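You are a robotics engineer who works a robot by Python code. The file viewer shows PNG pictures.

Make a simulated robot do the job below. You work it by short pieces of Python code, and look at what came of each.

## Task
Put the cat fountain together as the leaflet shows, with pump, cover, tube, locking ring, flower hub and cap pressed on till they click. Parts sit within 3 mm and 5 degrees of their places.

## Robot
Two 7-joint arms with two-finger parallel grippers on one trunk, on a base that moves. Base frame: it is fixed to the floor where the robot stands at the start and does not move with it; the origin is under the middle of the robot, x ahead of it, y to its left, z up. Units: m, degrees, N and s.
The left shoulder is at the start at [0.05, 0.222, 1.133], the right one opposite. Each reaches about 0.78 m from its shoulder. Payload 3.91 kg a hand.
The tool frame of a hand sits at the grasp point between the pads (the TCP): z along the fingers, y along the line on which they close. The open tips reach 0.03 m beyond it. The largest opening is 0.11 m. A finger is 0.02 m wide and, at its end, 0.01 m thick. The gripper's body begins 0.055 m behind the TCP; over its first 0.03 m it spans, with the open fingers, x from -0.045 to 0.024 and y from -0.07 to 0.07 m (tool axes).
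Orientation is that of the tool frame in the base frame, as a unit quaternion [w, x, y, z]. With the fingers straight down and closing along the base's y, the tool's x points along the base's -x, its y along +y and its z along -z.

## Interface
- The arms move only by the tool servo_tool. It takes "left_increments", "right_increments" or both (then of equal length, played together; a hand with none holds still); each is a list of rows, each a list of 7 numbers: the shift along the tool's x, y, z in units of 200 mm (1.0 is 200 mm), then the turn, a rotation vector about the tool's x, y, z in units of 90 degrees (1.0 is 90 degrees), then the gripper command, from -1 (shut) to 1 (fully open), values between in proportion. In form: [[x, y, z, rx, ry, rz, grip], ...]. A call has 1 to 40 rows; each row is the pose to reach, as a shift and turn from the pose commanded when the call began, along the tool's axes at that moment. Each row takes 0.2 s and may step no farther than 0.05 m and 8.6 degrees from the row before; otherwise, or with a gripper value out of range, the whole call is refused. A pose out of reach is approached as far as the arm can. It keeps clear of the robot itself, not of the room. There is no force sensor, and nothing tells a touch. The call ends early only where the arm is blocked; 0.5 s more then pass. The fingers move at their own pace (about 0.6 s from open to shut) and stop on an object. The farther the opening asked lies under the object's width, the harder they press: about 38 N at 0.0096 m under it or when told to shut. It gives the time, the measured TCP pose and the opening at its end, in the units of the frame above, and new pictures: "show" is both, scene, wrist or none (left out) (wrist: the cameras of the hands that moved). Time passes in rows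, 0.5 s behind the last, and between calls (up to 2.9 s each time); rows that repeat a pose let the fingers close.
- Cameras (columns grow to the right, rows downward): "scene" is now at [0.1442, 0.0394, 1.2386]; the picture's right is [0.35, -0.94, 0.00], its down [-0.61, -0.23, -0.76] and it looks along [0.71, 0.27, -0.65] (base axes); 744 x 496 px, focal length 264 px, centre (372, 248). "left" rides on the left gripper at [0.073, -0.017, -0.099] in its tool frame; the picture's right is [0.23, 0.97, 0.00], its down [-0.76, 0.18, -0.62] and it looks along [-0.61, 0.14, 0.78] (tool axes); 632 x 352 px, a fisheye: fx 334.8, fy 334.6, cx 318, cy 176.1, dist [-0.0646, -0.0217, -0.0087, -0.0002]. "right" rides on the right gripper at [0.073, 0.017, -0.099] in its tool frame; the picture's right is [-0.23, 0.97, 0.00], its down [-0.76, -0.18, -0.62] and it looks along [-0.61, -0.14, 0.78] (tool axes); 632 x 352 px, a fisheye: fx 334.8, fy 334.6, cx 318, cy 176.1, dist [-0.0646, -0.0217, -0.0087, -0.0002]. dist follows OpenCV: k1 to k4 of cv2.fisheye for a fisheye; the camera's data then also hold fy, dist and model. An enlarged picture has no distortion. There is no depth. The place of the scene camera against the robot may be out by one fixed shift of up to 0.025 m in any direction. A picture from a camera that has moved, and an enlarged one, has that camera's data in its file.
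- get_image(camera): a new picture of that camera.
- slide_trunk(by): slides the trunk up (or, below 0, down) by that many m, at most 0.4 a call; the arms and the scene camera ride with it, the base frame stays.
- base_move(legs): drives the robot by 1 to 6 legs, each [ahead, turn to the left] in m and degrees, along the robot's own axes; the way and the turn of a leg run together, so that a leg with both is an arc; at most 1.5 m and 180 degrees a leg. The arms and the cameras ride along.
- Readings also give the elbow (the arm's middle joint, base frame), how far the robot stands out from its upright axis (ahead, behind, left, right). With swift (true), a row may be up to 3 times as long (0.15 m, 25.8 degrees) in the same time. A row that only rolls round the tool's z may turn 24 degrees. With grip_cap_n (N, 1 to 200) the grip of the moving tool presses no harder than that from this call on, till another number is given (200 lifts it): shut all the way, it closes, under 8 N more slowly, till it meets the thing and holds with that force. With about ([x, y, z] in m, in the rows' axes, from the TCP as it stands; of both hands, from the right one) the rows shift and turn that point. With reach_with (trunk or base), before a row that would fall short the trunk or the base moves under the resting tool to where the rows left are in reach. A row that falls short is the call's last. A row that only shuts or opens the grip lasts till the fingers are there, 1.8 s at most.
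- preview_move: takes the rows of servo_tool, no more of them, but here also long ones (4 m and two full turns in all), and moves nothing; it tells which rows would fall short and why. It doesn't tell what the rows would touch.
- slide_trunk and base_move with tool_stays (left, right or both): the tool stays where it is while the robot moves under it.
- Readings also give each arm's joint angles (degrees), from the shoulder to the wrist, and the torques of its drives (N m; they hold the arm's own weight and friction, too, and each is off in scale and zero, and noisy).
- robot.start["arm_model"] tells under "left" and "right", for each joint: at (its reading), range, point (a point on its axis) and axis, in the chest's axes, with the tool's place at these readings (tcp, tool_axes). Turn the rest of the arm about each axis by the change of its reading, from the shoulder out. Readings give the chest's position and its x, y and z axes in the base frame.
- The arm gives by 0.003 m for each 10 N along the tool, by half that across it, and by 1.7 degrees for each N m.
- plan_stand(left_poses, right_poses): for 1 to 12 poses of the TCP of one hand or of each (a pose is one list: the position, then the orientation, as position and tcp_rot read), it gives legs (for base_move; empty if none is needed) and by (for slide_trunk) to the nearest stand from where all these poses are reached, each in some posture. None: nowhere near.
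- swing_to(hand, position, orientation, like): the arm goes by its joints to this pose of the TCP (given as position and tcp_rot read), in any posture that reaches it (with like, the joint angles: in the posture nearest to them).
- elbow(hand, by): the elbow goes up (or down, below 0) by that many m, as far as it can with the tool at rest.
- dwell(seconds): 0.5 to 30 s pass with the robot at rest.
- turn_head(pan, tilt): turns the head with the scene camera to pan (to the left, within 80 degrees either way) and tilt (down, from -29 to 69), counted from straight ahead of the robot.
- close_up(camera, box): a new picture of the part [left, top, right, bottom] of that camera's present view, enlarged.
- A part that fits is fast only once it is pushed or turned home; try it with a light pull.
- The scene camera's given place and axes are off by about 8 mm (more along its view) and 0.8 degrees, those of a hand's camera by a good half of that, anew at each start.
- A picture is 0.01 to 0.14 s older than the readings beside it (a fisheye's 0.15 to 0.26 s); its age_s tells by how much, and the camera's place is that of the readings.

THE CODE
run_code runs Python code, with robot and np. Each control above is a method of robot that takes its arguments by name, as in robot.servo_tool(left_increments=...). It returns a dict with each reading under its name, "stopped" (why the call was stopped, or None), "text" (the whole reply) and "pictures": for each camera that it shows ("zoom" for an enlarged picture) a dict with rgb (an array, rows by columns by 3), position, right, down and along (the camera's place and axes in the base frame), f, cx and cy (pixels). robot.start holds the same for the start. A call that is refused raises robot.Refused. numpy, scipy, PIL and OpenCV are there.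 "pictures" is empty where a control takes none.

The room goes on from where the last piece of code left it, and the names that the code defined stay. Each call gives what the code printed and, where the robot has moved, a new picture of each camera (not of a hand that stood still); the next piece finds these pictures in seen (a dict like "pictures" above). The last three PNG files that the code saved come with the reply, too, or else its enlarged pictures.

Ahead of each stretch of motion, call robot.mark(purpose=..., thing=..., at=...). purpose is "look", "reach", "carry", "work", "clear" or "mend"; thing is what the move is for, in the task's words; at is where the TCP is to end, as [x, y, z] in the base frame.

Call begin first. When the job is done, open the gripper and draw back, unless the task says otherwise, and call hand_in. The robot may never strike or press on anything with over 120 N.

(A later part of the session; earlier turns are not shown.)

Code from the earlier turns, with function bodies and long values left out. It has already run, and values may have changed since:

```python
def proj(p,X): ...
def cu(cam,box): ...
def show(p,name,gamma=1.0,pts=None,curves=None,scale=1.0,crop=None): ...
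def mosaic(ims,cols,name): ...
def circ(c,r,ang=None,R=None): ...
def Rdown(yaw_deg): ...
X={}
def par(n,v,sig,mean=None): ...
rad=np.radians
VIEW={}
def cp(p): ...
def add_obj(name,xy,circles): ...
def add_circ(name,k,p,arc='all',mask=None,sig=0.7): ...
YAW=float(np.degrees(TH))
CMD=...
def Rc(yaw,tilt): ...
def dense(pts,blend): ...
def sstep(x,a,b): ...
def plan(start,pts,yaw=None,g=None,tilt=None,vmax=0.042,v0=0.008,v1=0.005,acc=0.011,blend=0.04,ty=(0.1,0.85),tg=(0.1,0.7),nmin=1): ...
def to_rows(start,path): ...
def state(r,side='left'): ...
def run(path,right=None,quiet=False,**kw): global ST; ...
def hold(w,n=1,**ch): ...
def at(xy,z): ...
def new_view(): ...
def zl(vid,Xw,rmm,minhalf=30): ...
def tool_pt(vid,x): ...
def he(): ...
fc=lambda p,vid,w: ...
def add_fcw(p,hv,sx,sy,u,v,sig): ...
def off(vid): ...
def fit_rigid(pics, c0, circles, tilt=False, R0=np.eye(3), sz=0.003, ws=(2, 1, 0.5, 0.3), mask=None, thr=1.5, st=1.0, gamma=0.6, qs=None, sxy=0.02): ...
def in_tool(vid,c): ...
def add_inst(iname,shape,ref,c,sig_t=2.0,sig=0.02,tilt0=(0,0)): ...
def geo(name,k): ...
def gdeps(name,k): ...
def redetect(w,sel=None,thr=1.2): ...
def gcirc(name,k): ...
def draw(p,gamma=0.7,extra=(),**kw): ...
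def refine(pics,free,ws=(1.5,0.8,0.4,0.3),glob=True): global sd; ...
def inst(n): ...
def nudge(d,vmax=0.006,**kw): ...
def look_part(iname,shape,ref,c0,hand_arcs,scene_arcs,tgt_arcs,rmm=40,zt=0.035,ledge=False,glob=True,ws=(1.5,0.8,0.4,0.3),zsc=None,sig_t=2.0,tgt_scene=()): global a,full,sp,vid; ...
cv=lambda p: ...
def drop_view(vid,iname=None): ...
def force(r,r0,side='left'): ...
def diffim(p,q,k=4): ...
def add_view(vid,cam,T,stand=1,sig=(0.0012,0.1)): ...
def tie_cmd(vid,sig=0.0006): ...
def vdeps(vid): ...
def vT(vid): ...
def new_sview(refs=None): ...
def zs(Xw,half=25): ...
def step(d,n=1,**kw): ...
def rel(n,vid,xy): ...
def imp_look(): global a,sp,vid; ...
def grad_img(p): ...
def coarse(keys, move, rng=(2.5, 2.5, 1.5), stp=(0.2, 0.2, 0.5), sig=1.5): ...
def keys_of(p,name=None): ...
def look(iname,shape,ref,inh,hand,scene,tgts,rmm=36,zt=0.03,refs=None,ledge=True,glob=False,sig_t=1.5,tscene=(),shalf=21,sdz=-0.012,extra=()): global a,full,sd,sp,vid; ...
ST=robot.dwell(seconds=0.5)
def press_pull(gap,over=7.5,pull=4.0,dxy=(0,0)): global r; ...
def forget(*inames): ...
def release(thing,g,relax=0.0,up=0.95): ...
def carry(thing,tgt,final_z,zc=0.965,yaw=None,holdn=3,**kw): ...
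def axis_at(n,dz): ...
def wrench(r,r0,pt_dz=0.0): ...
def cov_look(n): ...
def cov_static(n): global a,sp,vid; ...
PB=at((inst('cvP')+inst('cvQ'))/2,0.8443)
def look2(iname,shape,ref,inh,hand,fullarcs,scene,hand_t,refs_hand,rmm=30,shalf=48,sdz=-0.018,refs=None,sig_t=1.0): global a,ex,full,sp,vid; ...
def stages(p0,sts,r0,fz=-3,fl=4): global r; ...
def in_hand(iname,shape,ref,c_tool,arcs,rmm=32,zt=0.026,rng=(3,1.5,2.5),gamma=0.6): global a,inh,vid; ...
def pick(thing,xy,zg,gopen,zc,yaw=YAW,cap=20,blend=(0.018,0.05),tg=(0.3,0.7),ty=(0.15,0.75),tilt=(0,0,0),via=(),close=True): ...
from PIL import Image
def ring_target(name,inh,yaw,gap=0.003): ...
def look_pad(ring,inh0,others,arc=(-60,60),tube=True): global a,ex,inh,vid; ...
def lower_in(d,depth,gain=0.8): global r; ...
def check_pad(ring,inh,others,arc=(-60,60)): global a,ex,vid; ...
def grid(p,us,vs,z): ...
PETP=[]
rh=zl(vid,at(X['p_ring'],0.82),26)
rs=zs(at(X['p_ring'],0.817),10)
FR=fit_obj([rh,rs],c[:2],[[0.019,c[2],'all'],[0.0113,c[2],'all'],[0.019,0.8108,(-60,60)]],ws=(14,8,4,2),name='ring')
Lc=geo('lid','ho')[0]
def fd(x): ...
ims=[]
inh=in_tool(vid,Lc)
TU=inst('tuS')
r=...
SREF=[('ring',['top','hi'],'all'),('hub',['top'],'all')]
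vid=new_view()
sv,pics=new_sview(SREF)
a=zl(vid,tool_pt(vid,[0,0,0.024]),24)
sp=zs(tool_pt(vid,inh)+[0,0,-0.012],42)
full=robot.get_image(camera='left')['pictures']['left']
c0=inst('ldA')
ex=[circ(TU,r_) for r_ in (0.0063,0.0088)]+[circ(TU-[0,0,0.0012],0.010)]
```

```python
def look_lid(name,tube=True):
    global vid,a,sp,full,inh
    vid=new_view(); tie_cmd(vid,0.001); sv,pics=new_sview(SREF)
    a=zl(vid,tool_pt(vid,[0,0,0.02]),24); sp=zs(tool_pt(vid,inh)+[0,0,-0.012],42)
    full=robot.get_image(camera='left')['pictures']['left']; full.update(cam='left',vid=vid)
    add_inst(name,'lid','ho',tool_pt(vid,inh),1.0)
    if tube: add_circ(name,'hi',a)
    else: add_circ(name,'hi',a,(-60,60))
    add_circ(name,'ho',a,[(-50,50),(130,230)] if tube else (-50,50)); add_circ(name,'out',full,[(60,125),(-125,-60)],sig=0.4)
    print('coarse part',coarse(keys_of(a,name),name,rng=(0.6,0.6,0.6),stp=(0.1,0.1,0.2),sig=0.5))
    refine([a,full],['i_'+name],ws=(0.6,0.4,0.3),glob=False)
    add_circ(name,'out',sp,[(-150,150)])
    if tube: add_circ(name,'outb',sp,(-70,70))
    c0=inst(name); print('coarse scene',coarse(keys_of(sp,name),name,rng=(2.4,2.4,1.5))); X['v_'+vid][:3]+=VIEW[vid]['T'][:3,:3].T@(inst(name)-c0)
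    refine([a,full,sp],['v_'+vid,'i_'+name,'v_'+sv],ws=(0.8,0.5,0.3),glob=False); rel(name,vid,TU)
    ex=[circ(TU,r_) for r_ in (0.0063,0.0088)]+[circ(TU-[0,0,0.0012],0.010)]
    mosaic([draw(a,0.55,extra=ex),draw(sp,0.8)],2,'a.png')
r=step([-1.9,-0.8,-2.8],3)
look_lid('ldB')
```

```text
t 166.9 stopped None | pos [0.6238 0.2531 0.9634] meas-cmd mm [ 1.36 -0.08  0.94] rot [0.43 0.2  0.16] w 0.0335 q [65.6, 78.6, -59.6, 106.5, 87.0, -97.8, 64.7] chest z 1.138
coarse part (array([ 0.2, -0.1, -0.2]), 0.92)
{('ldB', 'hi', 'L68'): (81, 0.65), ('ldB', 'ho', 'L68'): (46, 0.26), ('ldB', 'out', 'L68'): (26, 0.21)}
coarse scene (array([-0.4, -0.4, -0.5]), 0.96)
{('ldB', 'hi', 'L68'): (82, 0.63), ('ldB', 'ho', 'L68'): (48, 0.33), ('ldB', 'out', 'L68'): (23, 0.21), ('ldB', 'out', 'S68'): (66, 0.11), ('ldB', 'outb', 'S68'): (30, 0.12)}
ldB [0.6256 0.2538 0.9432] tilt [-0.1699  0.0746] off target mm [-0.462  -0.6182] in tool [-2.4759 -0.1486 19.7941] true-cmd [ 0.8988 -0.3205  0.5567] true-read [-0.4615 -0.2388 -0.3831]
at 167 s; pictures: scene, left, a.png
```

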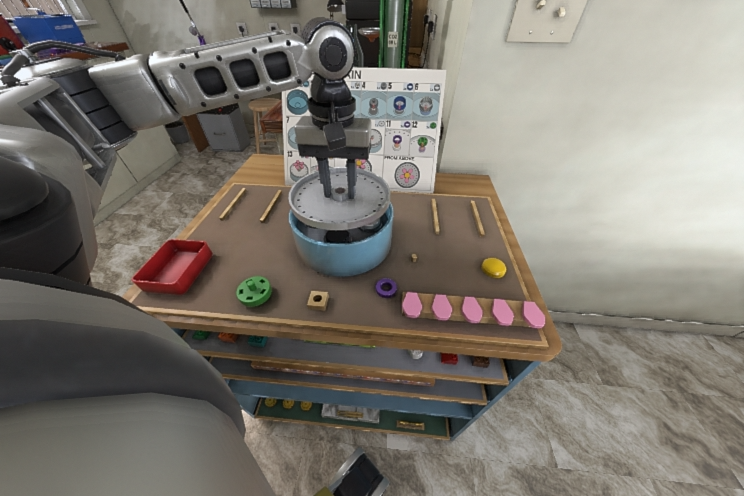

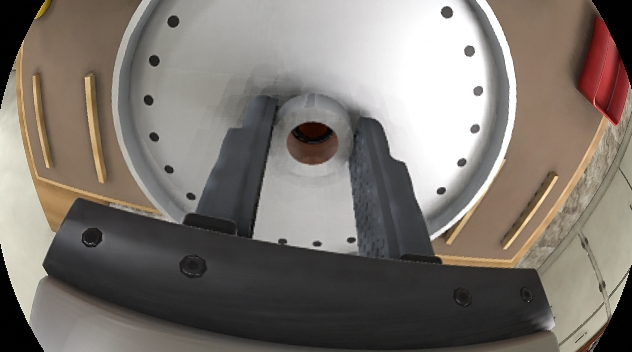

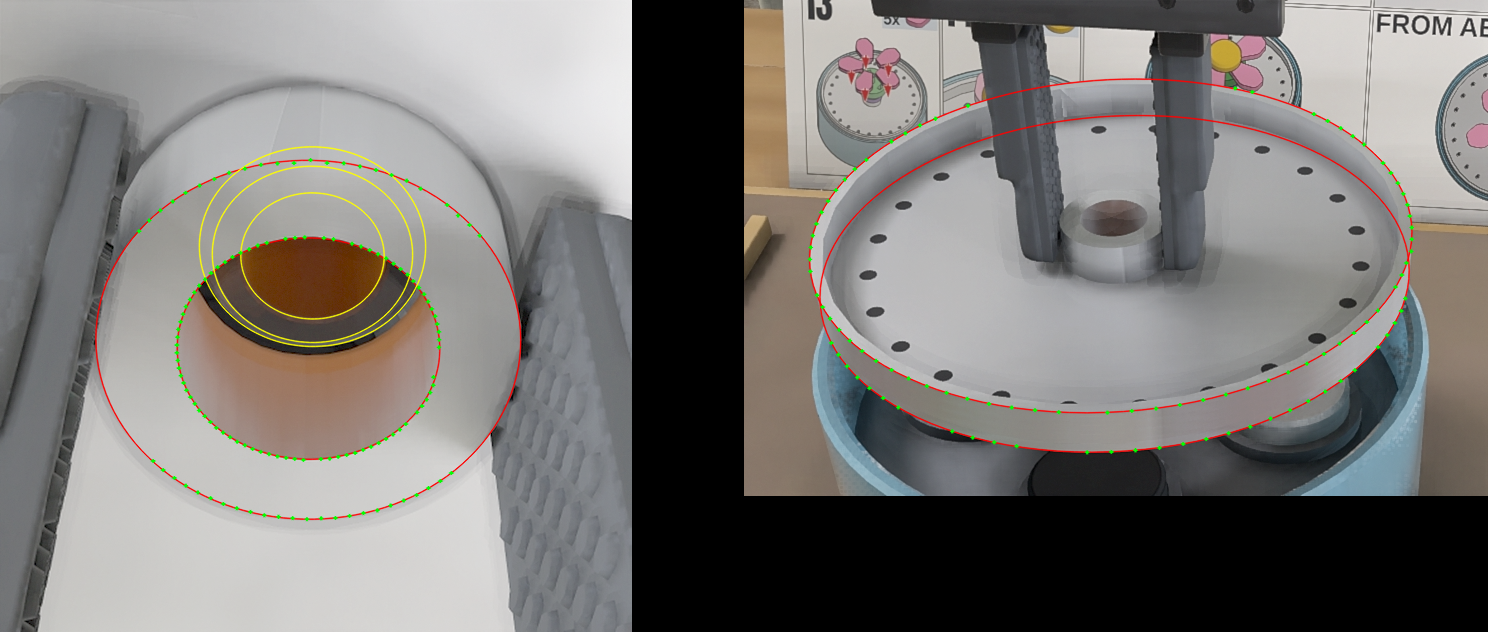

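```python
r0=ST; p0=CMD['left']['p']+[0.0003,0.0004,0]
ok=stages(p0,[(0.5,2,4.5),(9,16,23,28),(33,37,39,39,39)],r0)
print(ok)
look_lid('ldC',tube=False)
```

```text
t 167.9 stopped None | pos [0.6233 0.254  0.9579] meas-cmd mm [ 0.56  0.42 -0.06] rot [0.45 0.08 0.05] w 0.0335 q [65.0, 78.8, -59.8, 106.6, 86.7, -97.0, 64.7] chest z 1.138
[ 0.2 -0.4 -1. ]
t 169.1 stopped None | pos [0.6227 0.2524 0.9345] meas-cmd mm [-0.04 -1.18  0.04] rot [ 0.56 -0.48  0.18] w 0.0335 q [62.2, 79.0, -61.2, 107.1, 84.8, -93.1, 65.1] chest z 1.1381
[-3.6 -2.7 -2.4]
False
coarse part (array([-0. , -0.1,  0. ]), 0.92)
{('ldC', 'hi', 'L69'): (29, 0.35), ('ldC', 'ho', 'L69'): (25, 0.51), ('ldC', 'out', 'L69'): (31, 0.15)}
coarse scene (array([-0.6,  0.4,  1. ]), 0.94)
{('ldC', 'hi', 'L69'): (26, 0.42), ('ldC', 'ho', 'L69'): (24, 0.5), ('ldC', 'out', 'L69'): (30, 0.16), ('ldC', 'out', 'S69'): (60, 0.3)}
ldC [0.6251 0.2539 0.9154] tilt [-0.0513 -0.434 ] off target mm [-0.9929 -0.5164] in tool [-2.5209 -0.1462 19.9555] true-cmd [-0.1946 -0.7108  0.8957] true-read [-0.1549  0.4709  0.8559]
at 169 s; pictures: scene, left, a.png
```

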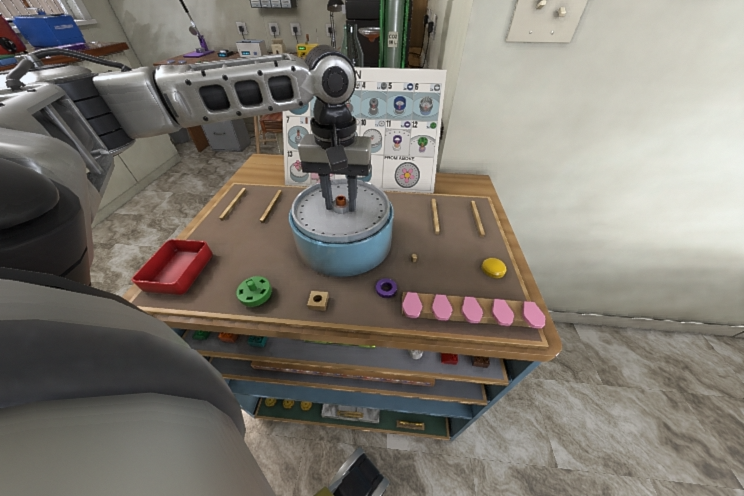

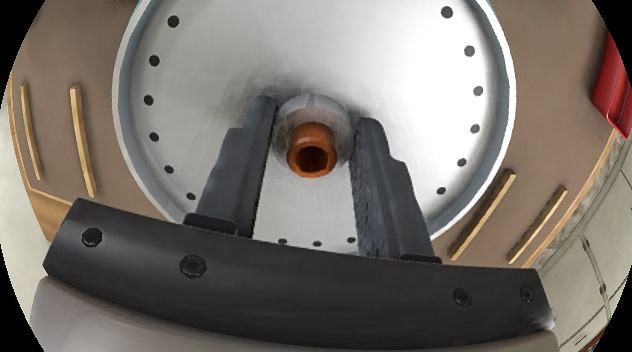

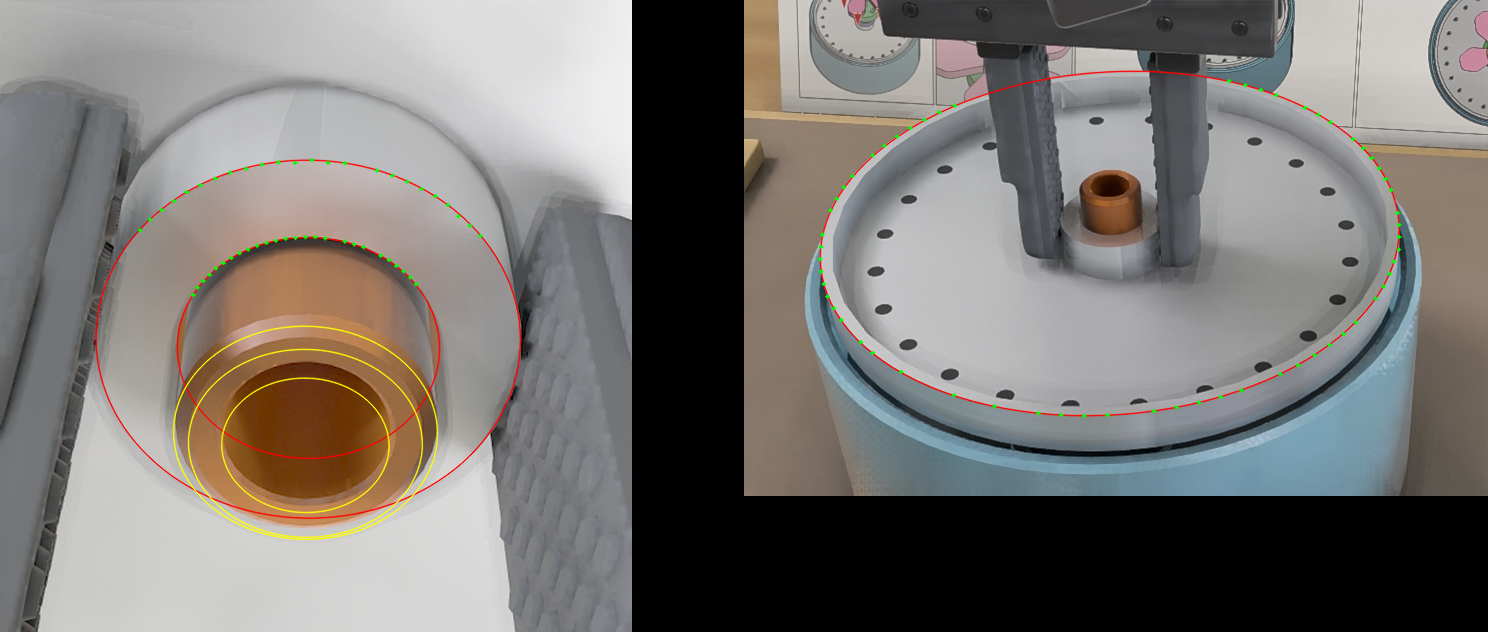

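```python
drop_view(vid); forget('ldC')
p0=p0+[0.00115,0.0008,0]
r=run([dict(CMD['left'],p=p0-[0,0,d/1000]) for d in (28.5,31,34,34,34)]); print(force(r,r0))
look_lid('ldC',tube=False)
```

```text
t 170.2 stopped None | pos [0.6258 0.2544 0.9292] meas-cmd mm [1.91 0.02 0.74] rot [0.45 0.08 0.05] w 0.0335 q [61.6, 78.7, -61.5, 106.1, 84.7, -92.3, 64.2] chest z 1.138
[-0.2  0.2  0.7]
coarse part (array([ 0.1, -0.1, -0.2]), 0.92)
{('ldC', 'hi', 'L70'): (24, 0.66), ('ldC', 'ho', 'L70'): (24, 0.59), ('ldC', 'out', 'L70'): (25, 0.26)}
coarse scene (array([-1.6, -1. ,  0. ]), 0.95)
{('ldC', 'hi', 'L70'): (25, 0.66), ('ldC', 'ho', 'L70'): (24, 0.65), ('ldC', 'out', 'L70'): (25, 0.18), ('ldC', 'out', 'S70'): (67, 0.13)}
ldC [0.6267 0.2546 0.909 ] tilt [-0.1923  0.0495] off target mm [0.6379 0.2363] in tool [-2.4966 -0.1514 19.9431] true-cmd [ 0.4914 -0.6841  0.458 ] true-read [-1.4189 -0.7025 -0.2818]
at 170 s; pictures: scene, left, a.png
```

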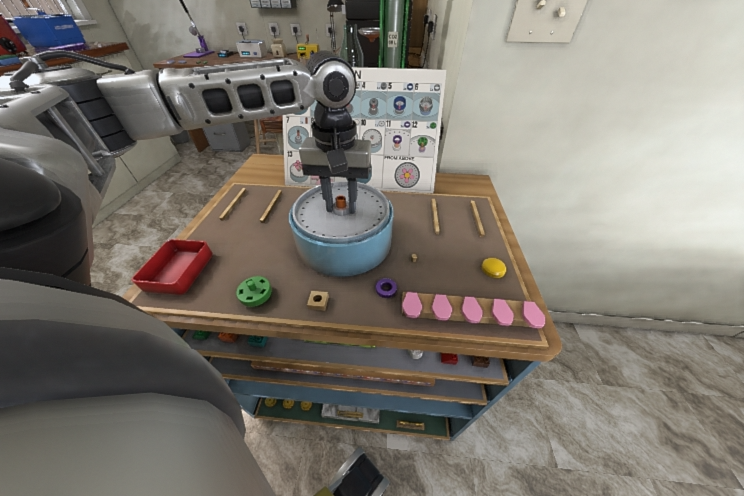

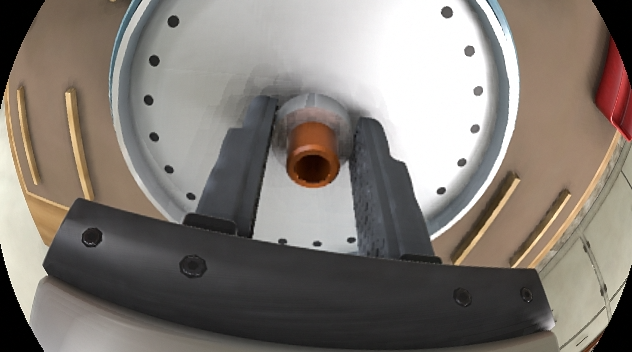

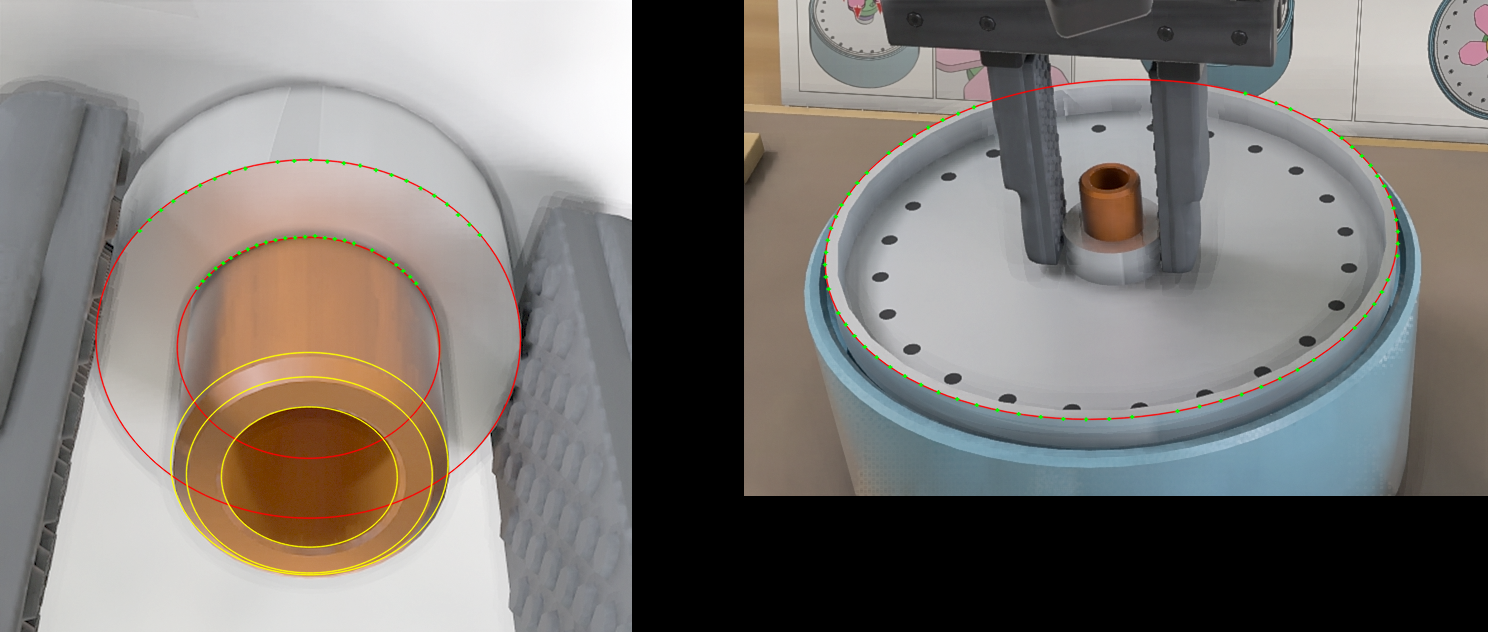

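```python
r0=ST; p0=CMD['left']['p']+[-0.00025,-0.0001,0]
r=run([dict(CMD['left'],p=p0-[0,0,d/1000]) for d in (3,5.5,7,7,7)]); print(force(r,r0))
look_lid('ldD',tube=False)
```

```text
t 171.3 stopped None | pos [0.6241 0.2542 0.9222] meas-cmd mm [ 0.46 -0.08  0.74] rot [0.34 0.06 0.05] w 0.0335 q [60.7, 79.0, -61.9, 106.4, 84.4, -91.0, 64.3] chest z 1.138
[-0.8  0.7 -0.3]
coarse part (array([-0. , -0.2,  0.2]), 0.93)
{('ldD', 'hi', 'L71'): (30, 0.34), ('ldD', 'ho', 'L71'): (22, 0.33), ('ldD', 'out', 'L71'): (26, 0.19)}
coarse scene (array([-1.4, -0.2,  0.5]), 0.98)
{('ldD', 'hi', 'L71'): (24, 0.34), ('ldD', 'ho', 'L71'): (25, 0.45), ('ldD', 'out', 'L71'): (25, 0.23), ('ldD', 'out', 'S71'): (66, 0.19)}
ldD [0.6255 0.2549 0.9023] tilt [-0.3705 -0.0303] off target mm [-0.6094  0.5369] in tool [-2.6044 -0.1299 20.1397] true-cmd [-0.6094 -0.3205  1.0207] true-read [-1.0697 -0.2388  0.2808]
at 171 s; pictures: scene, left, a.png
```

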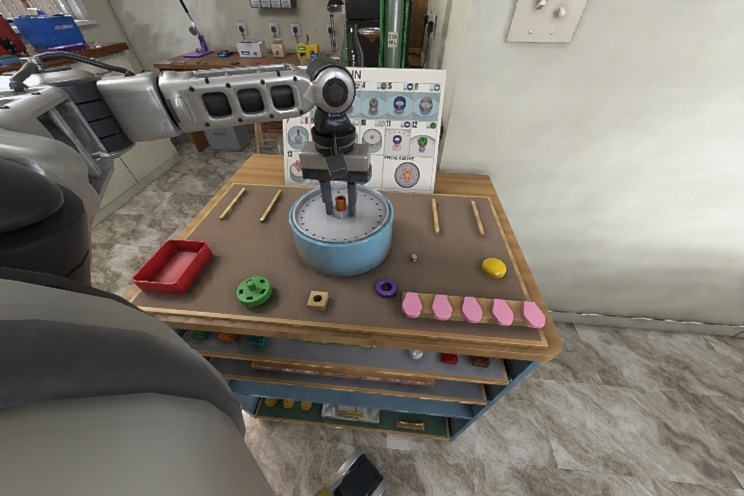

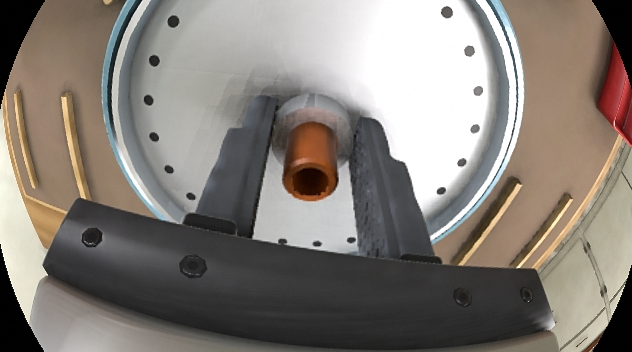

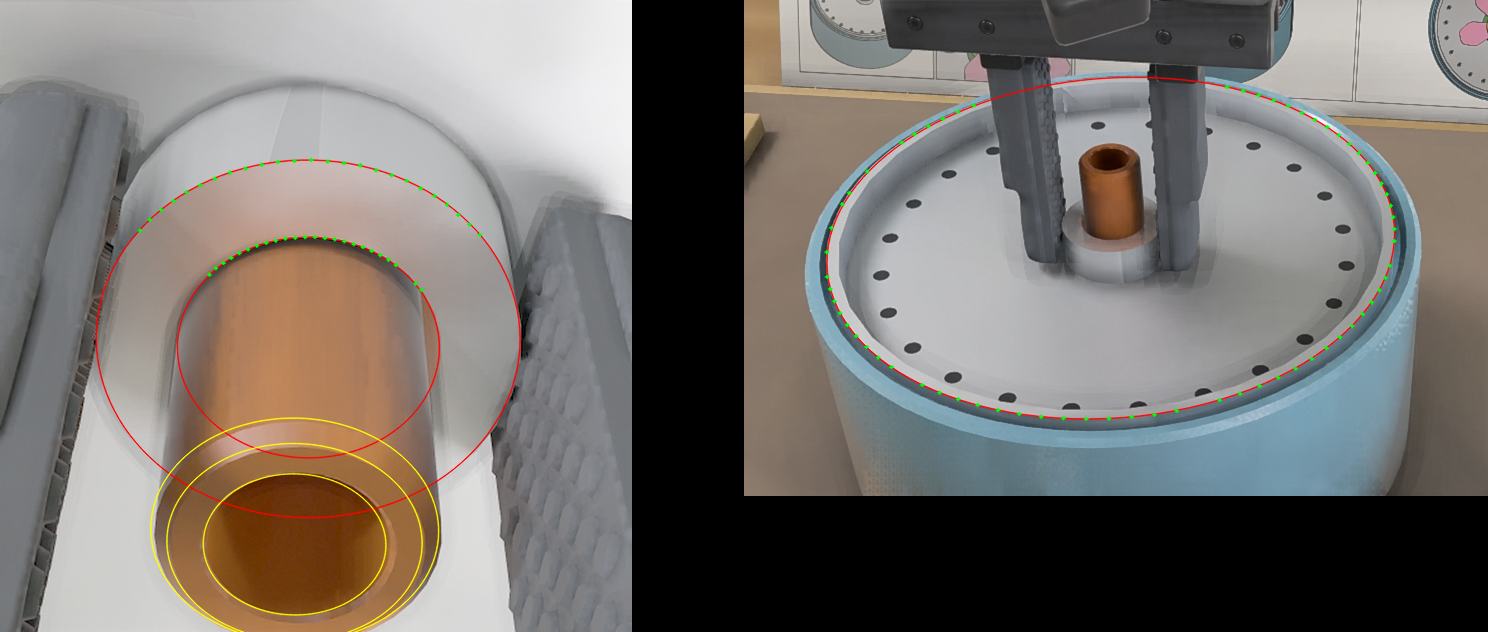

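```python
add_circ('tuS','hi',a); refine([a,full,sp],['v_'+vid,'i_ldD'],ws=(0.5,0.3),glob=False); rel('ldD',vid,TU)
tt=in_tool(vid,TU); print('tube in tool',tt*1000)
release('lid plate',0.042,relax=0.6,up=0.937)
R=Rdown(YAW); tgt=CMD['left']['p']+R@np.array([tt[0],tt[1],0]); tgt[2]=0.9365
robot.mark(purpose='reach',thing='tube',at=[float(v) for v in tgt])
path=plan(CMD['left'],[tgt],g=0.030,tg=(0.99,1),vmax=0.008,v0=0.005,v1=0.003); r=run(path+hold(path[-1],3))
vid=new_view(); a=zl(vid,TU,22); add_circ('tuS','hi',a); add_circ('ldD','ho',a,(-70,70)); add_circ('ldD','hi',a,(-60,60))
print(coarse(keys_of(a),vid)); refine([a],['v_'+vid],ws=(0.5,0.3),glob=False); print(in_tool(vid,TU)*1000)
Image.fromarray(draw(a)).save('a.png')
```

```text
{('ldD', 'hi', 'L71'): (27, 0.37), ('ldD', 'ho', 'L71'): (25, 0.49), ('ldD', 'out', 'L71'): (27, 0.25), ('ldD', 'out', 'S71'): (57, 0.23), ('tuS', 'hi', 'L71'): (89, 0.21)}
ldD [0.6262 0.2551 0.9016] tilt [-0.4936 -0.013 ] off target mm [0.0903 0.6833] in tool [-2.5851 -0.127  20.1194] true-cmd [ 0.1055 -0.1501  0.2108] true-read [-0.3548 -0.0684 -0.5291]
tube in tool [-2.2966 -0.577  -4.9101]
t 173.3 stopped None | pos [0.6247 0.2537 0.9388] meas-cmd mm [-1.29 -0.88  2.3 ] rot [ 0.34  0.06 -0.06] w 0.0305 q [62.2, 78.7, -60.6, 106.0, 85.2, -93.5, 64.1] chest z 1.138
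(array([-0.7, -0.1,  1.5]), 0.84)
{('tuS', 'hi', 'L72'): (83, 0.24), ('ldD', 'ho', 'L72'): (13, 0.55), ('ldD', 'hi', 'L72'): (29, 0.44)}
[-0.052   0.0306  9.4773]
at 173 s; pictures: scene, left, a.png
```

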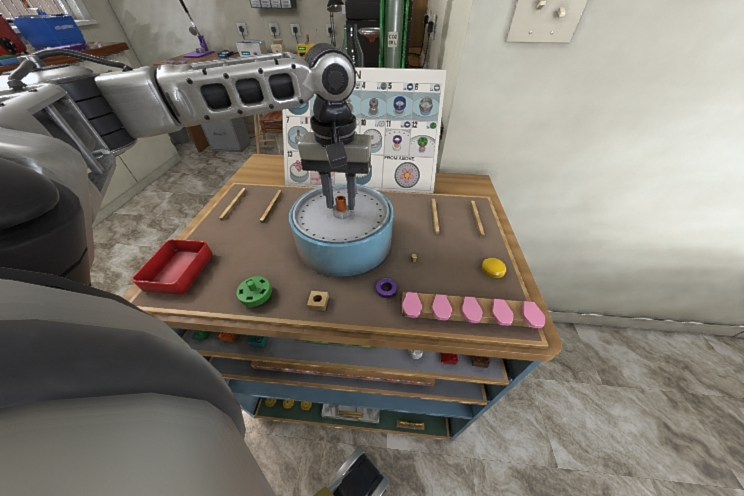

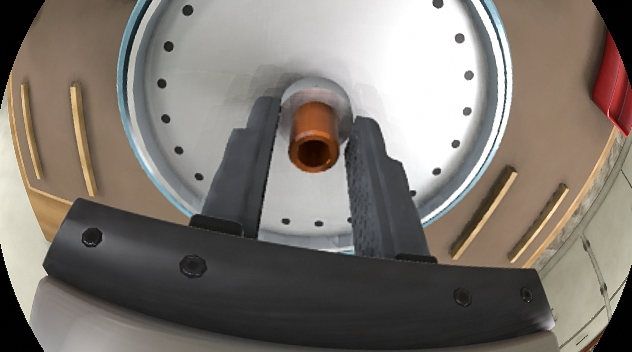

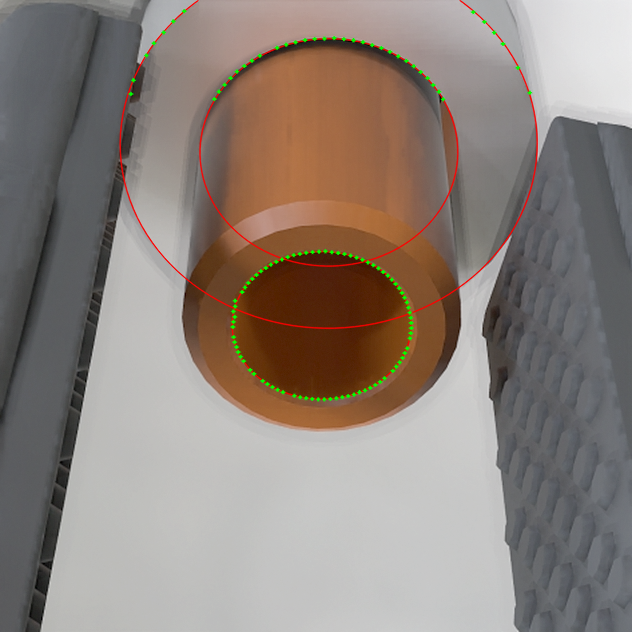

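```python
robot.mark(purpose='work',thing='tube',at=[float(v) for v in CMD['left']['p']+[0,0,0.0015]])
r0=ST
r1=run(hold(CMD['left'],1,g=0.0),grip_cap_n=12); print('closed',force(r1,r0))
w=dict(CMD['left'])
r2=run([dict(w,p=w['p']+[0,0,d/1000]) for d in (0.8,1.5,1.5)]); print('pull',force(r2,r0),force(r2,r1))
vid=new_view(); sv,pics=new_sview(SREF); sp=zs(TU,8)
f=fit_rigid([sp],TU.copy(),[(0.0063,0,'all')],sz=0.003,sxy=0.0003,ws=(1.5,0.8,0.4,0.3)); print((f['c']-TU)*1000,f['res'],f['n'])
Image.fromarray(f['ims'][0]).save('a.png')
```

```text
t 174.5 stopped None | pos [0.6247 0.2538 0.9388] meas-cmd mm [-1.29 -0.78  2.3 ] rot [ 0.34  0.06 -0.06] w 0.0195 q [62.2, 78.7, -60.6, 106.0, 85.2, -93.5, 64.1] chest z 1.138
closed [-0.1 -0.3 -0.5]
t 175.2 stopped None | pos [0.6248 0.2538 0.9388] meas-cmd mm [-1.19 -0.78  0.8 ] rot [ 0.34  0.06 -0.06] w 0.0195 q [62.2, 78.7, -60.6, 106.0, 85.2, -93.6, 64.1] chest z 1.138
pull [-0.3 -0.3  2.3] [-0.3 -0.   2.7]
[ 0.064  -0.0455 -0.0419] 0.472549043575764 60
at 175 s; pictures: scene, left, a.png
```

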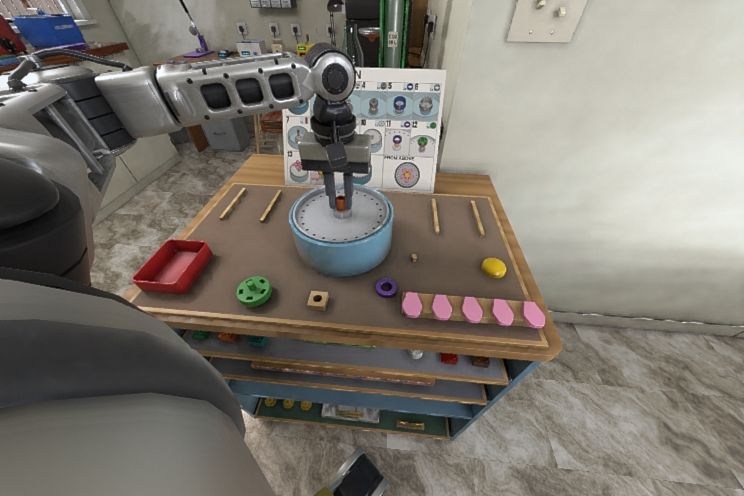

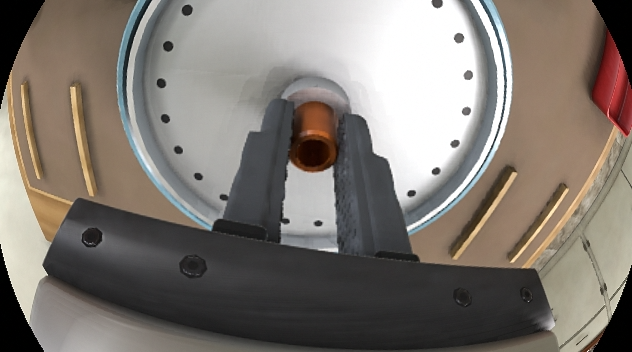

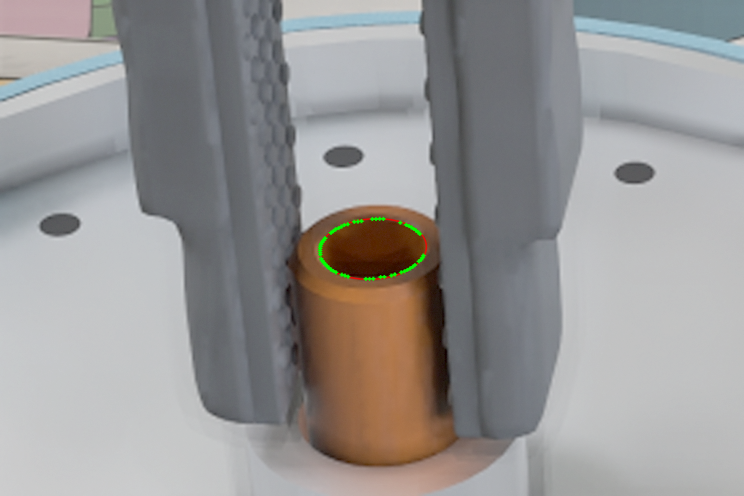

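```python
def tl(yaw): return rad(0.45)*np.array([np.cos(rad(yaw)),np.sin(rad(yaw)),0])
RG=at(X['xy_ring'],0.8212); yr=np.degrees(np.arctan2(*(PB[:2]-RG[:2])[::-1])); print(yr,yr-YAW)
release('tube',0.050,relax=1.2)
r=pick('locking ring',RG[:2],0.8428,0.054,0.962,yaw=yr,blend=(0.014,0.035),ty=(0.1,0.65),tilt=tl(yr),close=False,cap=200)
RGH=[('hi','all'),('top',[(-60,60),(125,235)]),('bot',(-50,50))]
im=in_hand('rn','ring','top',in_tool(new_view(),RG),RGH,rmm=28); Image.fromarray(im).save('a.png')
```

```text
60.374747117844706 39.10905042333631
t 179.0 stopped None | pos [0.5494 0.1188 0.8421] meas-cmd mm [-0.22 -0.62 -0.7 ] rot [ 0.3   0.17 -0.12] w 0.0545 q [57.1, 63.3, -73.5, 120.8, 71.1, -86.3, 133.2] chest z 1.1364
(array([ 1.4, -0.3, -1. ]), 0.98)
{('rn', 'hi', 'L75'): (86, 0.2), ('rn', 'top', 'L75'): (54, 0.28), ('rn', 'bot', 'L75'): (24, 0.31)}
in hand [-0.9555 -1.3612 22.0791] tilt [-0.0821 -0.1702]
at 179 s; pictures: scene, left, a.png
```

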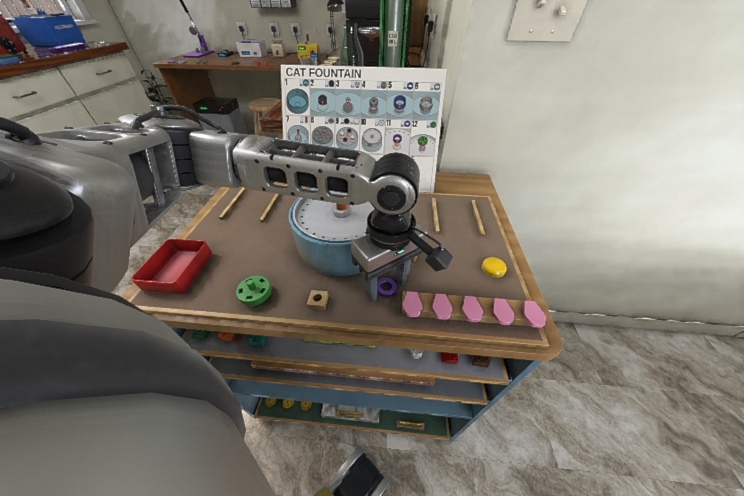

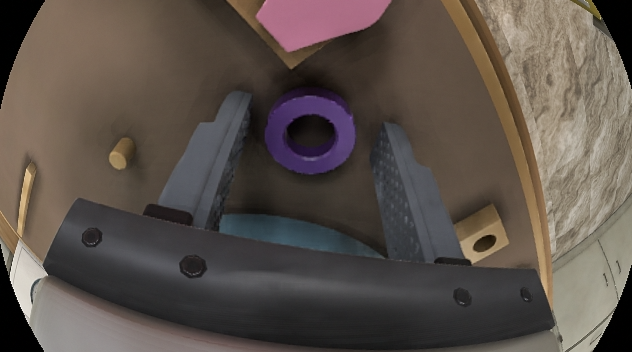

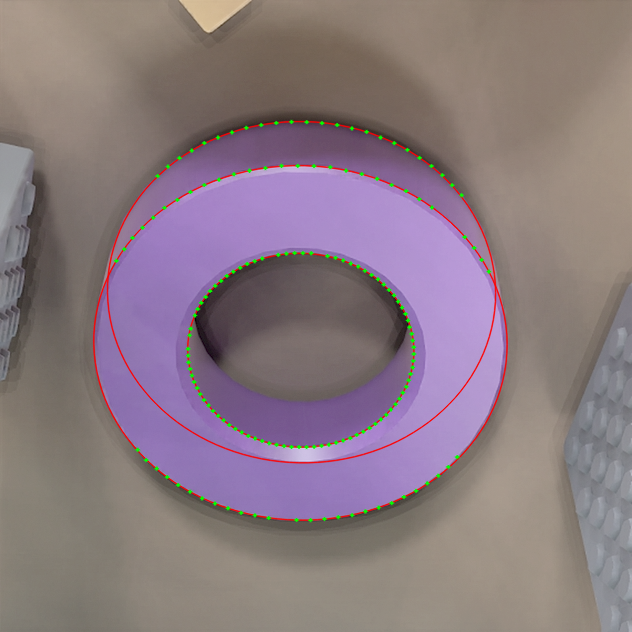

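```python
VR=vid
for k,ar in RGH: add_circ('ring',k,a,ar)
print(coarse(keys_of(a),vid)); refine([a],['v_'+vid],ws=(0.6,0.3),glob=False); print(off(vid)*1000)
p=cu('left',[225,0,405,110]); p['vid']=vid; PETP.append(p)
r=run(hold(CMD['left'],1,g=0.0),grip_cap_n=200)
inh=np.array([inh[0],0.0,inh[2]])
SREF=[('hub',['top'],'all'),('tuS',['hi'],'all')]
if 0.034<r['left_width']<0.039:
    R=Rc(YAW,tl(YAW)); tgt=at(TU,TU[2]+0.003+0.010)-R@inh+[0.0003,0.0004,0]; print(tgt)
    r=carry('locking ring',tgt,0.934,zc=0.975,yaw=YAW,tilt=tl(YAW),blend=[0.035,0.013],ty=(0.3,0.85))
    vid=new_view(); a=zl(vid,tool_pt(vid,[0,0,0.027]),26); sv,pics=new_sview(SREF[:1]); sp=zs(TU,11)
    mosaic([show(a,None,0.6),show(sp,None,0.7)],2,'a.png')
```

```text
(array([ 1.3, -0.7, -0.5]), 0.98)
{('ring', 'hi', 'L75'): (85, 0.16), ('ring', 'top', 'L75'): (52, 0.24), ('ring', 'bot', 'L75'): (22, 0.24)}
[-1.5851 -0.2689  0.488 ]
t 180.0 stopped None | pos [0.5494 0.1189 0.8421] meas-cmd mm [-0.22 -0.52 -0.7 ] rot [ 0.3   0.17 -0.12] w 0.0363 q [57.1, 63.4, -73.5, 120.8, 71.1, -86.3, 133.2] chest z 1.1364
[0.6256 0.2543 0.9617]
t 182.9 stopped None | pos [0.6252 0.2541 0.962 ] meas-cmd mm [-0.37 -0.19  0.34] rot [0.41 0.31 0.05] w 0.036 q [66.5, 78.5, -60.3, 105.9, 87.3, -98.2, 64.2] chest z 1.1364
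at 183 s; pictures: scene, left, a.png
```

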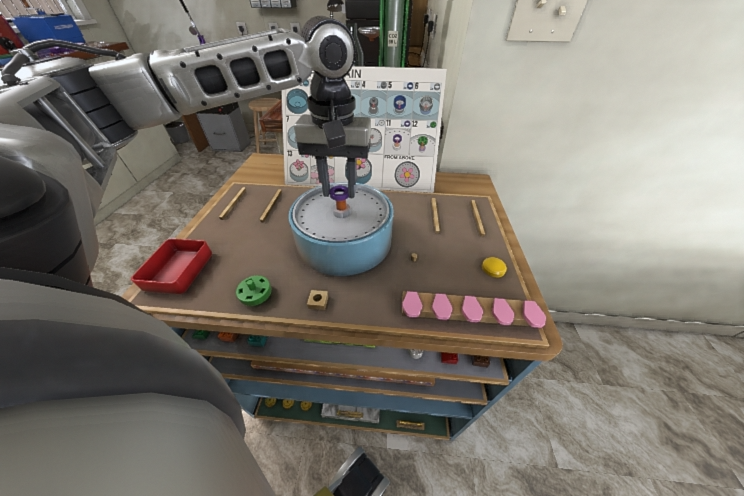

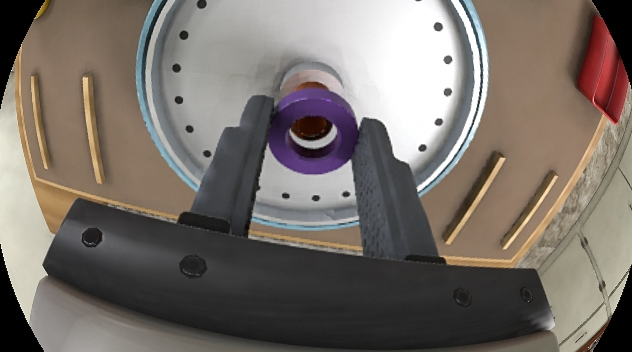

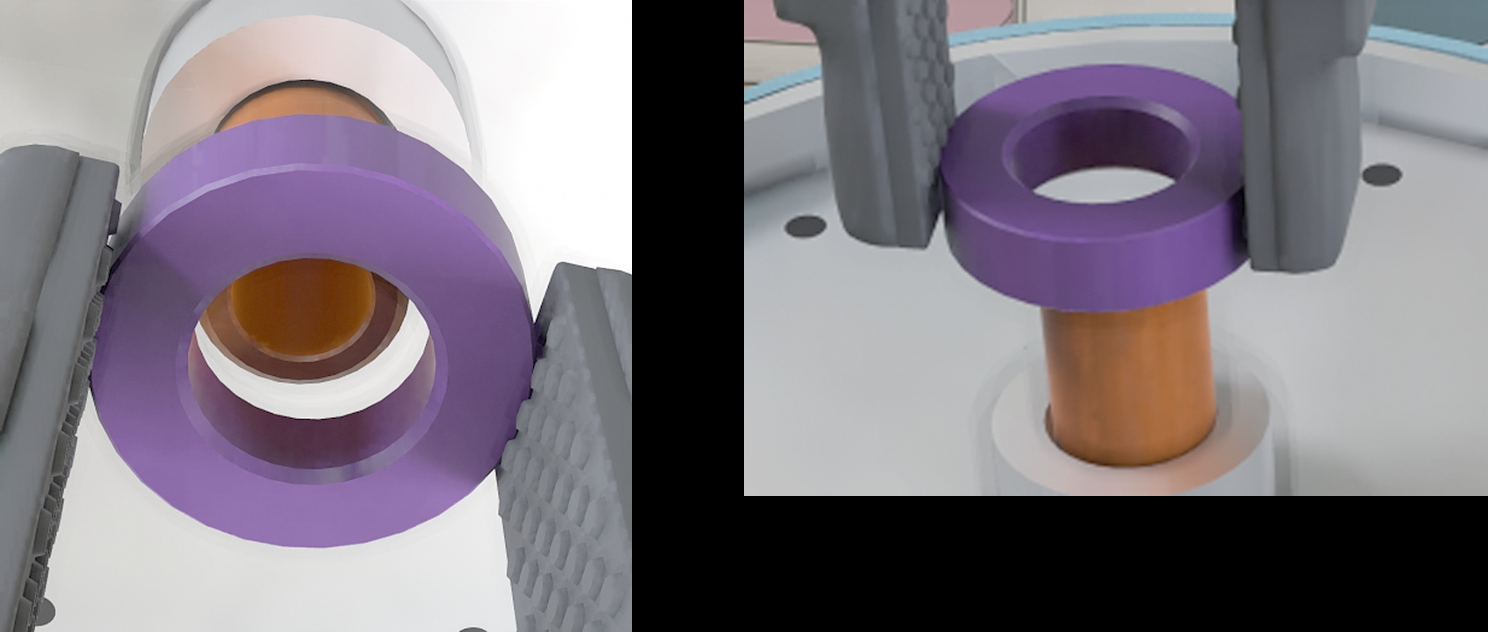

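```python
sl=zs(at(TU,0.9),42); s2=zs(at(TU,0.902),9)
full=robot.get_image(camera='left')['pictures']['left']; full.update(cam='left',vid=vid)
add_inst('ldS','lid','ho',inst('ldD')+[0,0,0.0005],1.0,sig=0.002)
add_circ('ldS','out',sl,[(-150,150)]); add_circ('ldS','ho',s2,(-120,120)); add_circ('ldS','hi',s2,(-80,80))
print(coarse(keys_of(sl)+keys_of(s2),'ldS',rng=(1,1,1.5)))
refine([sl,s2],['i_ldS'],ws=(0.6,0.4,0.3),glob=False); print(X['i_ldS'],np.degrees(X['i_ldS'][3:]))
add_circ('ldS','ho',a,(-70,70)); add_circ('ldS','hi',a,(-45,45)); add_circ('tuS','hi',a,(80,280)); add_circ('ldS','out',full,[(50,130),(-130,-50)],sig=0.4)
print(coarse(keys_of(a)+keys_of(full),vid))
add_inst('rnA','ring','top',tool_pt(vid,inh),1.0)
for k,ar in RGH: add_circ('rnA',k,a,ar)
print(coarse(keys_of(a,'rnA'),'rnA',rng=(0.6,0.6,0.6),stp=(0.1,0.1,0.2),sig=0.5))
refine([a,full],['v_'+vid,'i_rnA'],ws=(0.5,0.3),glob=False); rel('rnA',vid,TU)
add_circ('rnA','hi',sp); add_circ('rnA','top',sp,[(-70,70),(120,240)]); add_circ('rnA','bot',sp,(-65,65))
refine([a,full,sp,sl,s2],['v_'+vid,'i_rnA','i_ldS','v_'+sv],ws=(0.7,0.4,0.3),glob=False); rel('rnA',vid,TU); print(X['i_ldS'],np.degrees(X['i_ldS'][3:]))
mosaic([draw(a,0.6),draw(sp),draw(sl),draw(s2)],2,'a.png')
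```

```text
(array([ 0.2, -0.2,  0. ]), 0.97)
{('ldS', 'out', 'S76'): (66, 0.21), ('ldS', 'ho', 'S76'): (51, 0.17), ('ldS', 'hi', 'S76'): (38, 0.24)}
[ 0.6255  0.2542  0.9028 -0.0019  0.0013] [-0.1076  0.0771]
(array([ 1.3, -0.3, -0.5]), 0.98)
(array([ 0.2, -0.1,  0.2]), 0.97)
{('ldS', 'ho', 'L76'): (27, 0.65), ('ldS', 'hi', 'L76'): (22, 0.24), ('tuS', 'hi', 'L76'): (42, 0.46), ('ldS', 'out', 'L76'): (31, 0.94), ('rnA', 'hi', 'L76'): (83, 0.26), ('rnA', 'top', 'L76'): (54, 0.29), ('rnA', 'bot', 'L76'): (24, 0.27)}
rnA [0.6247 0.2546 0.9414] tilt [-0.4214  0.657 ] off target mm [-1.4329  0.172 ] in tool [-0.9062 -0.2162 21.4559] true-cmd [-1.699  -0.0069  1.1553] true-read [-1.3293  0.1827  0.8152]
{('ldS', 'out', 'S76'): (68, 0.36), ('ldS', 'ho', 'S76'): (48, 0.24), ('ldS', 'hi', 'S76'): (36, 0.25), ('ldS', 'ho', 'L76'): (31, 0.39), ('ldS', 'hi', 'L76'): (22, 0.31), ('tuS', 'hi', 'L76'): (48, 0.14), ('ldS', 'out', 'L76'): (32, 0.34), ('rnA', 'hi', 'L76'): (83, 0.39), ('rnA', 'top', 'L76'): (53, 0.26), ('rnA', 'bot', 'L76'): (23, 0.35), ('rnA', 'hi', 'S76'): (56, 0.61), ('rnA', 'top', 'S76'): (36, 0.31), ('rnA', 'bot', 'S76'): (24, 0.39)}
rnA [0.6252 0.2549 0.9403] tilt [-0.2282  0.4998] off target mm [-0.9437  0.5284] in tool [-0.9811 -0.2041 21.6154] true-cmd [-1.2903  0.2609  0.2701] true-read [-0.9205  0.4504 -0.07  ]
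[ 0.6258  0.2546  0.9024 -0.0051 -0.0001] [-0.2941 -0.0082]
at 183 s; pictures: a.png
```

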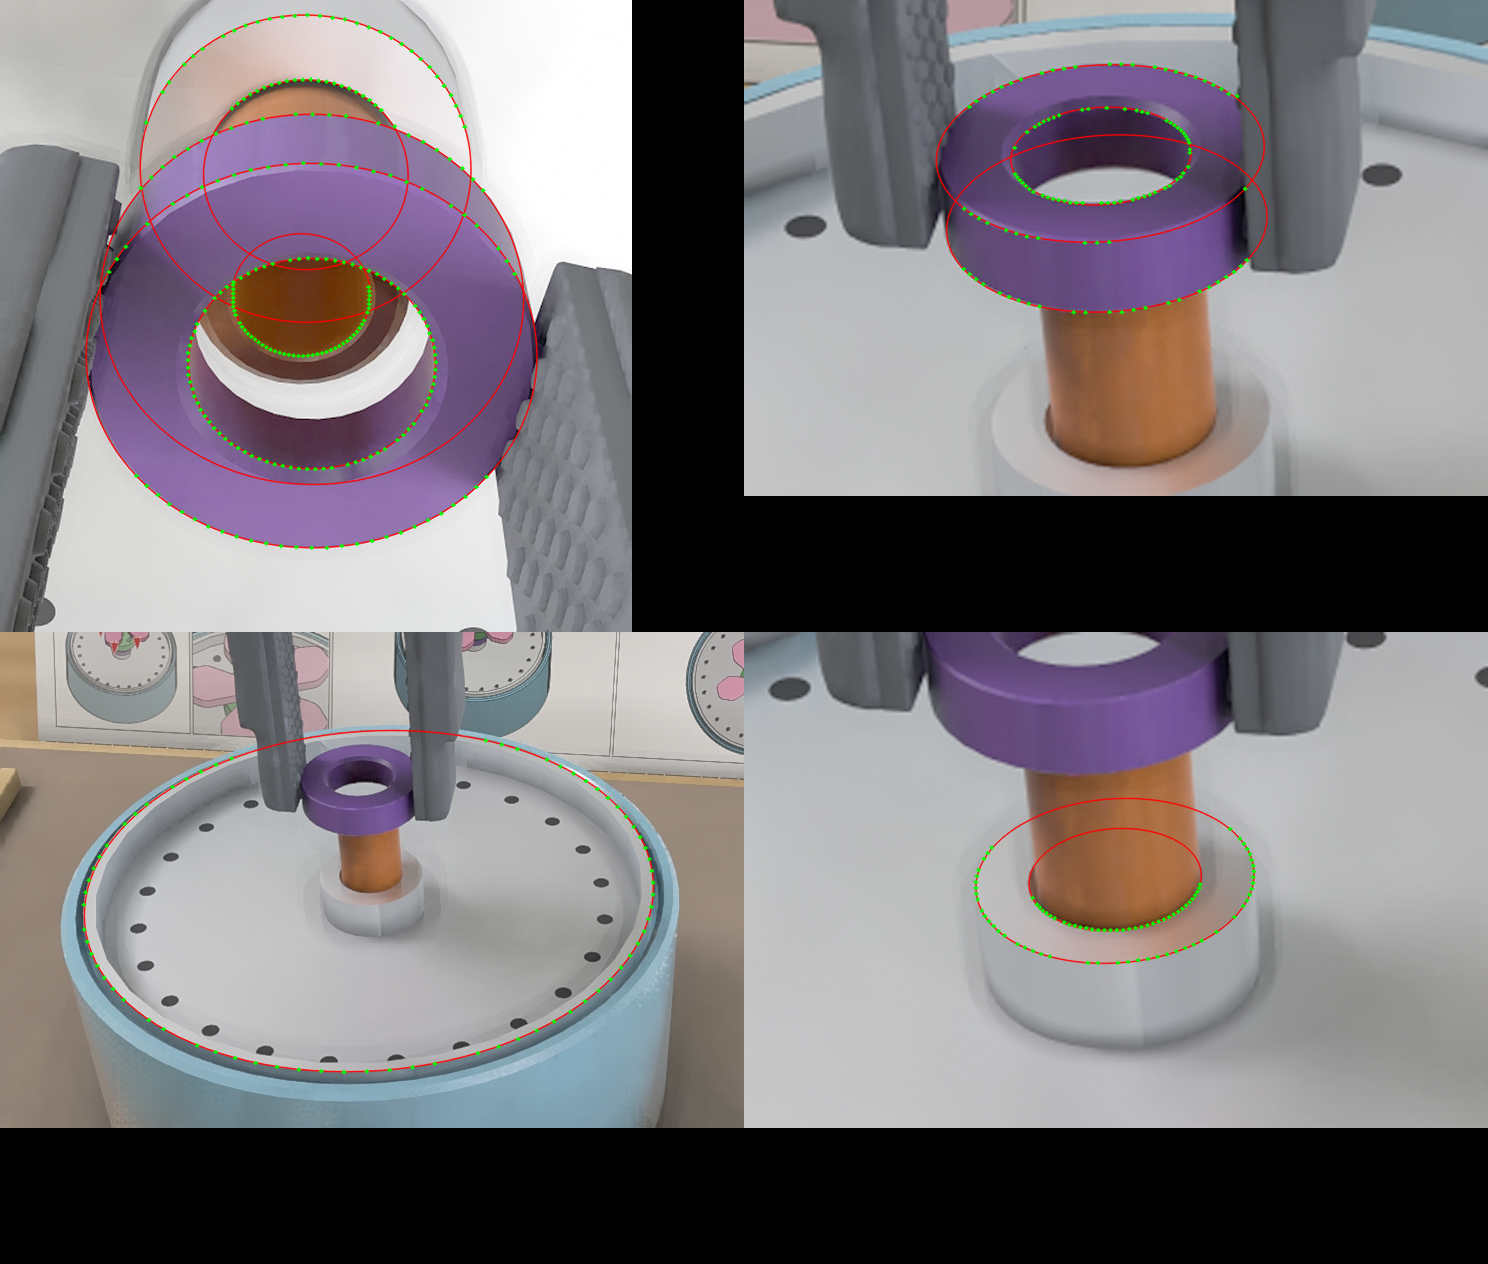

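```python
def look_ring(name):
    global vid,a,sp,inh
    vid=new_view(); sv,pics=new_sview([('hub',['top'],'all'),('tuS',['hi'],'all')]); a=zl(vid,tool_pt(vid,[0,0,0.016]),27); sp=zs(tool_pt(vid,inh),12)
    add_circ('tuS','hi',a); print(coarse(keys_of(a),vid))
    add_inst(name,'ring','top',tool_pt(vid,inh),1.0)
    for k,ar in [('hi',(-50,50)),('top',[(-70,70)]),('bot',(-50,50))]: add_circ(name,k,a,ar)
    print(coarse(keys_of(a,name),name,rng=(1.2,1.2,1.2),stp=(0.1,0.1,0.2),sig=1))
    add_circ(name,'hi',sp,(-80,80)); add_circ(name,'top',sp,[(-70,70),(115,140),(220,245)]); add_circ(name,'bot',sp,(-65,65))
    refine([a,sp],['v_'+vid,'i_'+name,'v_'+sv],ws=(0.9,0.5,0.3),glob=False); rel(name,vid,TU); print('gap to lid hub',(inst(name)[2]-0.010-inst('ldS')[2])*1000)
    mosaic([draw(a,0.6),draw(sp)],2,'a.png')
inh=in_tool(vid,inst('rnA'))
r0=ST; p0=CMD['left']['p']+[0.0009,-0.0004,0]
ok=stages(p0,[(1.2,3.2,6.5),(11,17,22,25,25,25)],r0,fl=3); print(ok)
if ok: look_ring('rnB')
```

```text
t 183.8 stopped None | pos [0.6265 0.254  0.9558] meas-cmd mm [0.03 0.11 0.64] rot [0.41 0.31 0.16] w 0.036 q [65.8, 78.3, -60.6, 105.6, 86.8, -97.4, 64.1] chest z 1.1364
[ 0.3 -0.1 -0.6]
t 185.1 stopped None | pos [0.6269 0.2538 0.9384] meas-cmd mm [ 0.43 -0.09  1.74] rot [0.41 0.31 0.16] w 0.036 q [63.7, 78.2, -61.6, 105.5, 85.6, -94.5, 64.2] chest z 1.1364
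[ 0.9 -1.3 -0.1]
True
(array([0.9, 0.1, 1. ]), 0.99)
(array([ 0.1,  0.1, -0.2]), 0.96)
{('tuS', 'hi', 'L77'): (84, 0.32), ('rnB', 'hi', 'L77'): (16, 0.2), ('rnB', 'top', 'L77'): (33, 0.51), ('rnB', 'bot', 'L77'): (21, 0.45), ('rnB', 'hi', 'S77'): (21, 0.41), ('rnB', 'top', 'S77'): (31, 0.29), ('rnB', 'bot', 'S77'): (23, 0.32)}
rnB [0.6267 0.254  0.9159] tilt [-0.2203  0.6687] off target mm [ 0.6462 -0.3813] in tool [-0.9533 -0.206  21.6025] true-cmd [-0.5796 -0.1814  0.8216] true-read [-1.0098 -0.0918 -0.9185]
gap to lid hub 3.4648072111115313
at 185 s; pictures: scene, left, a.png
```

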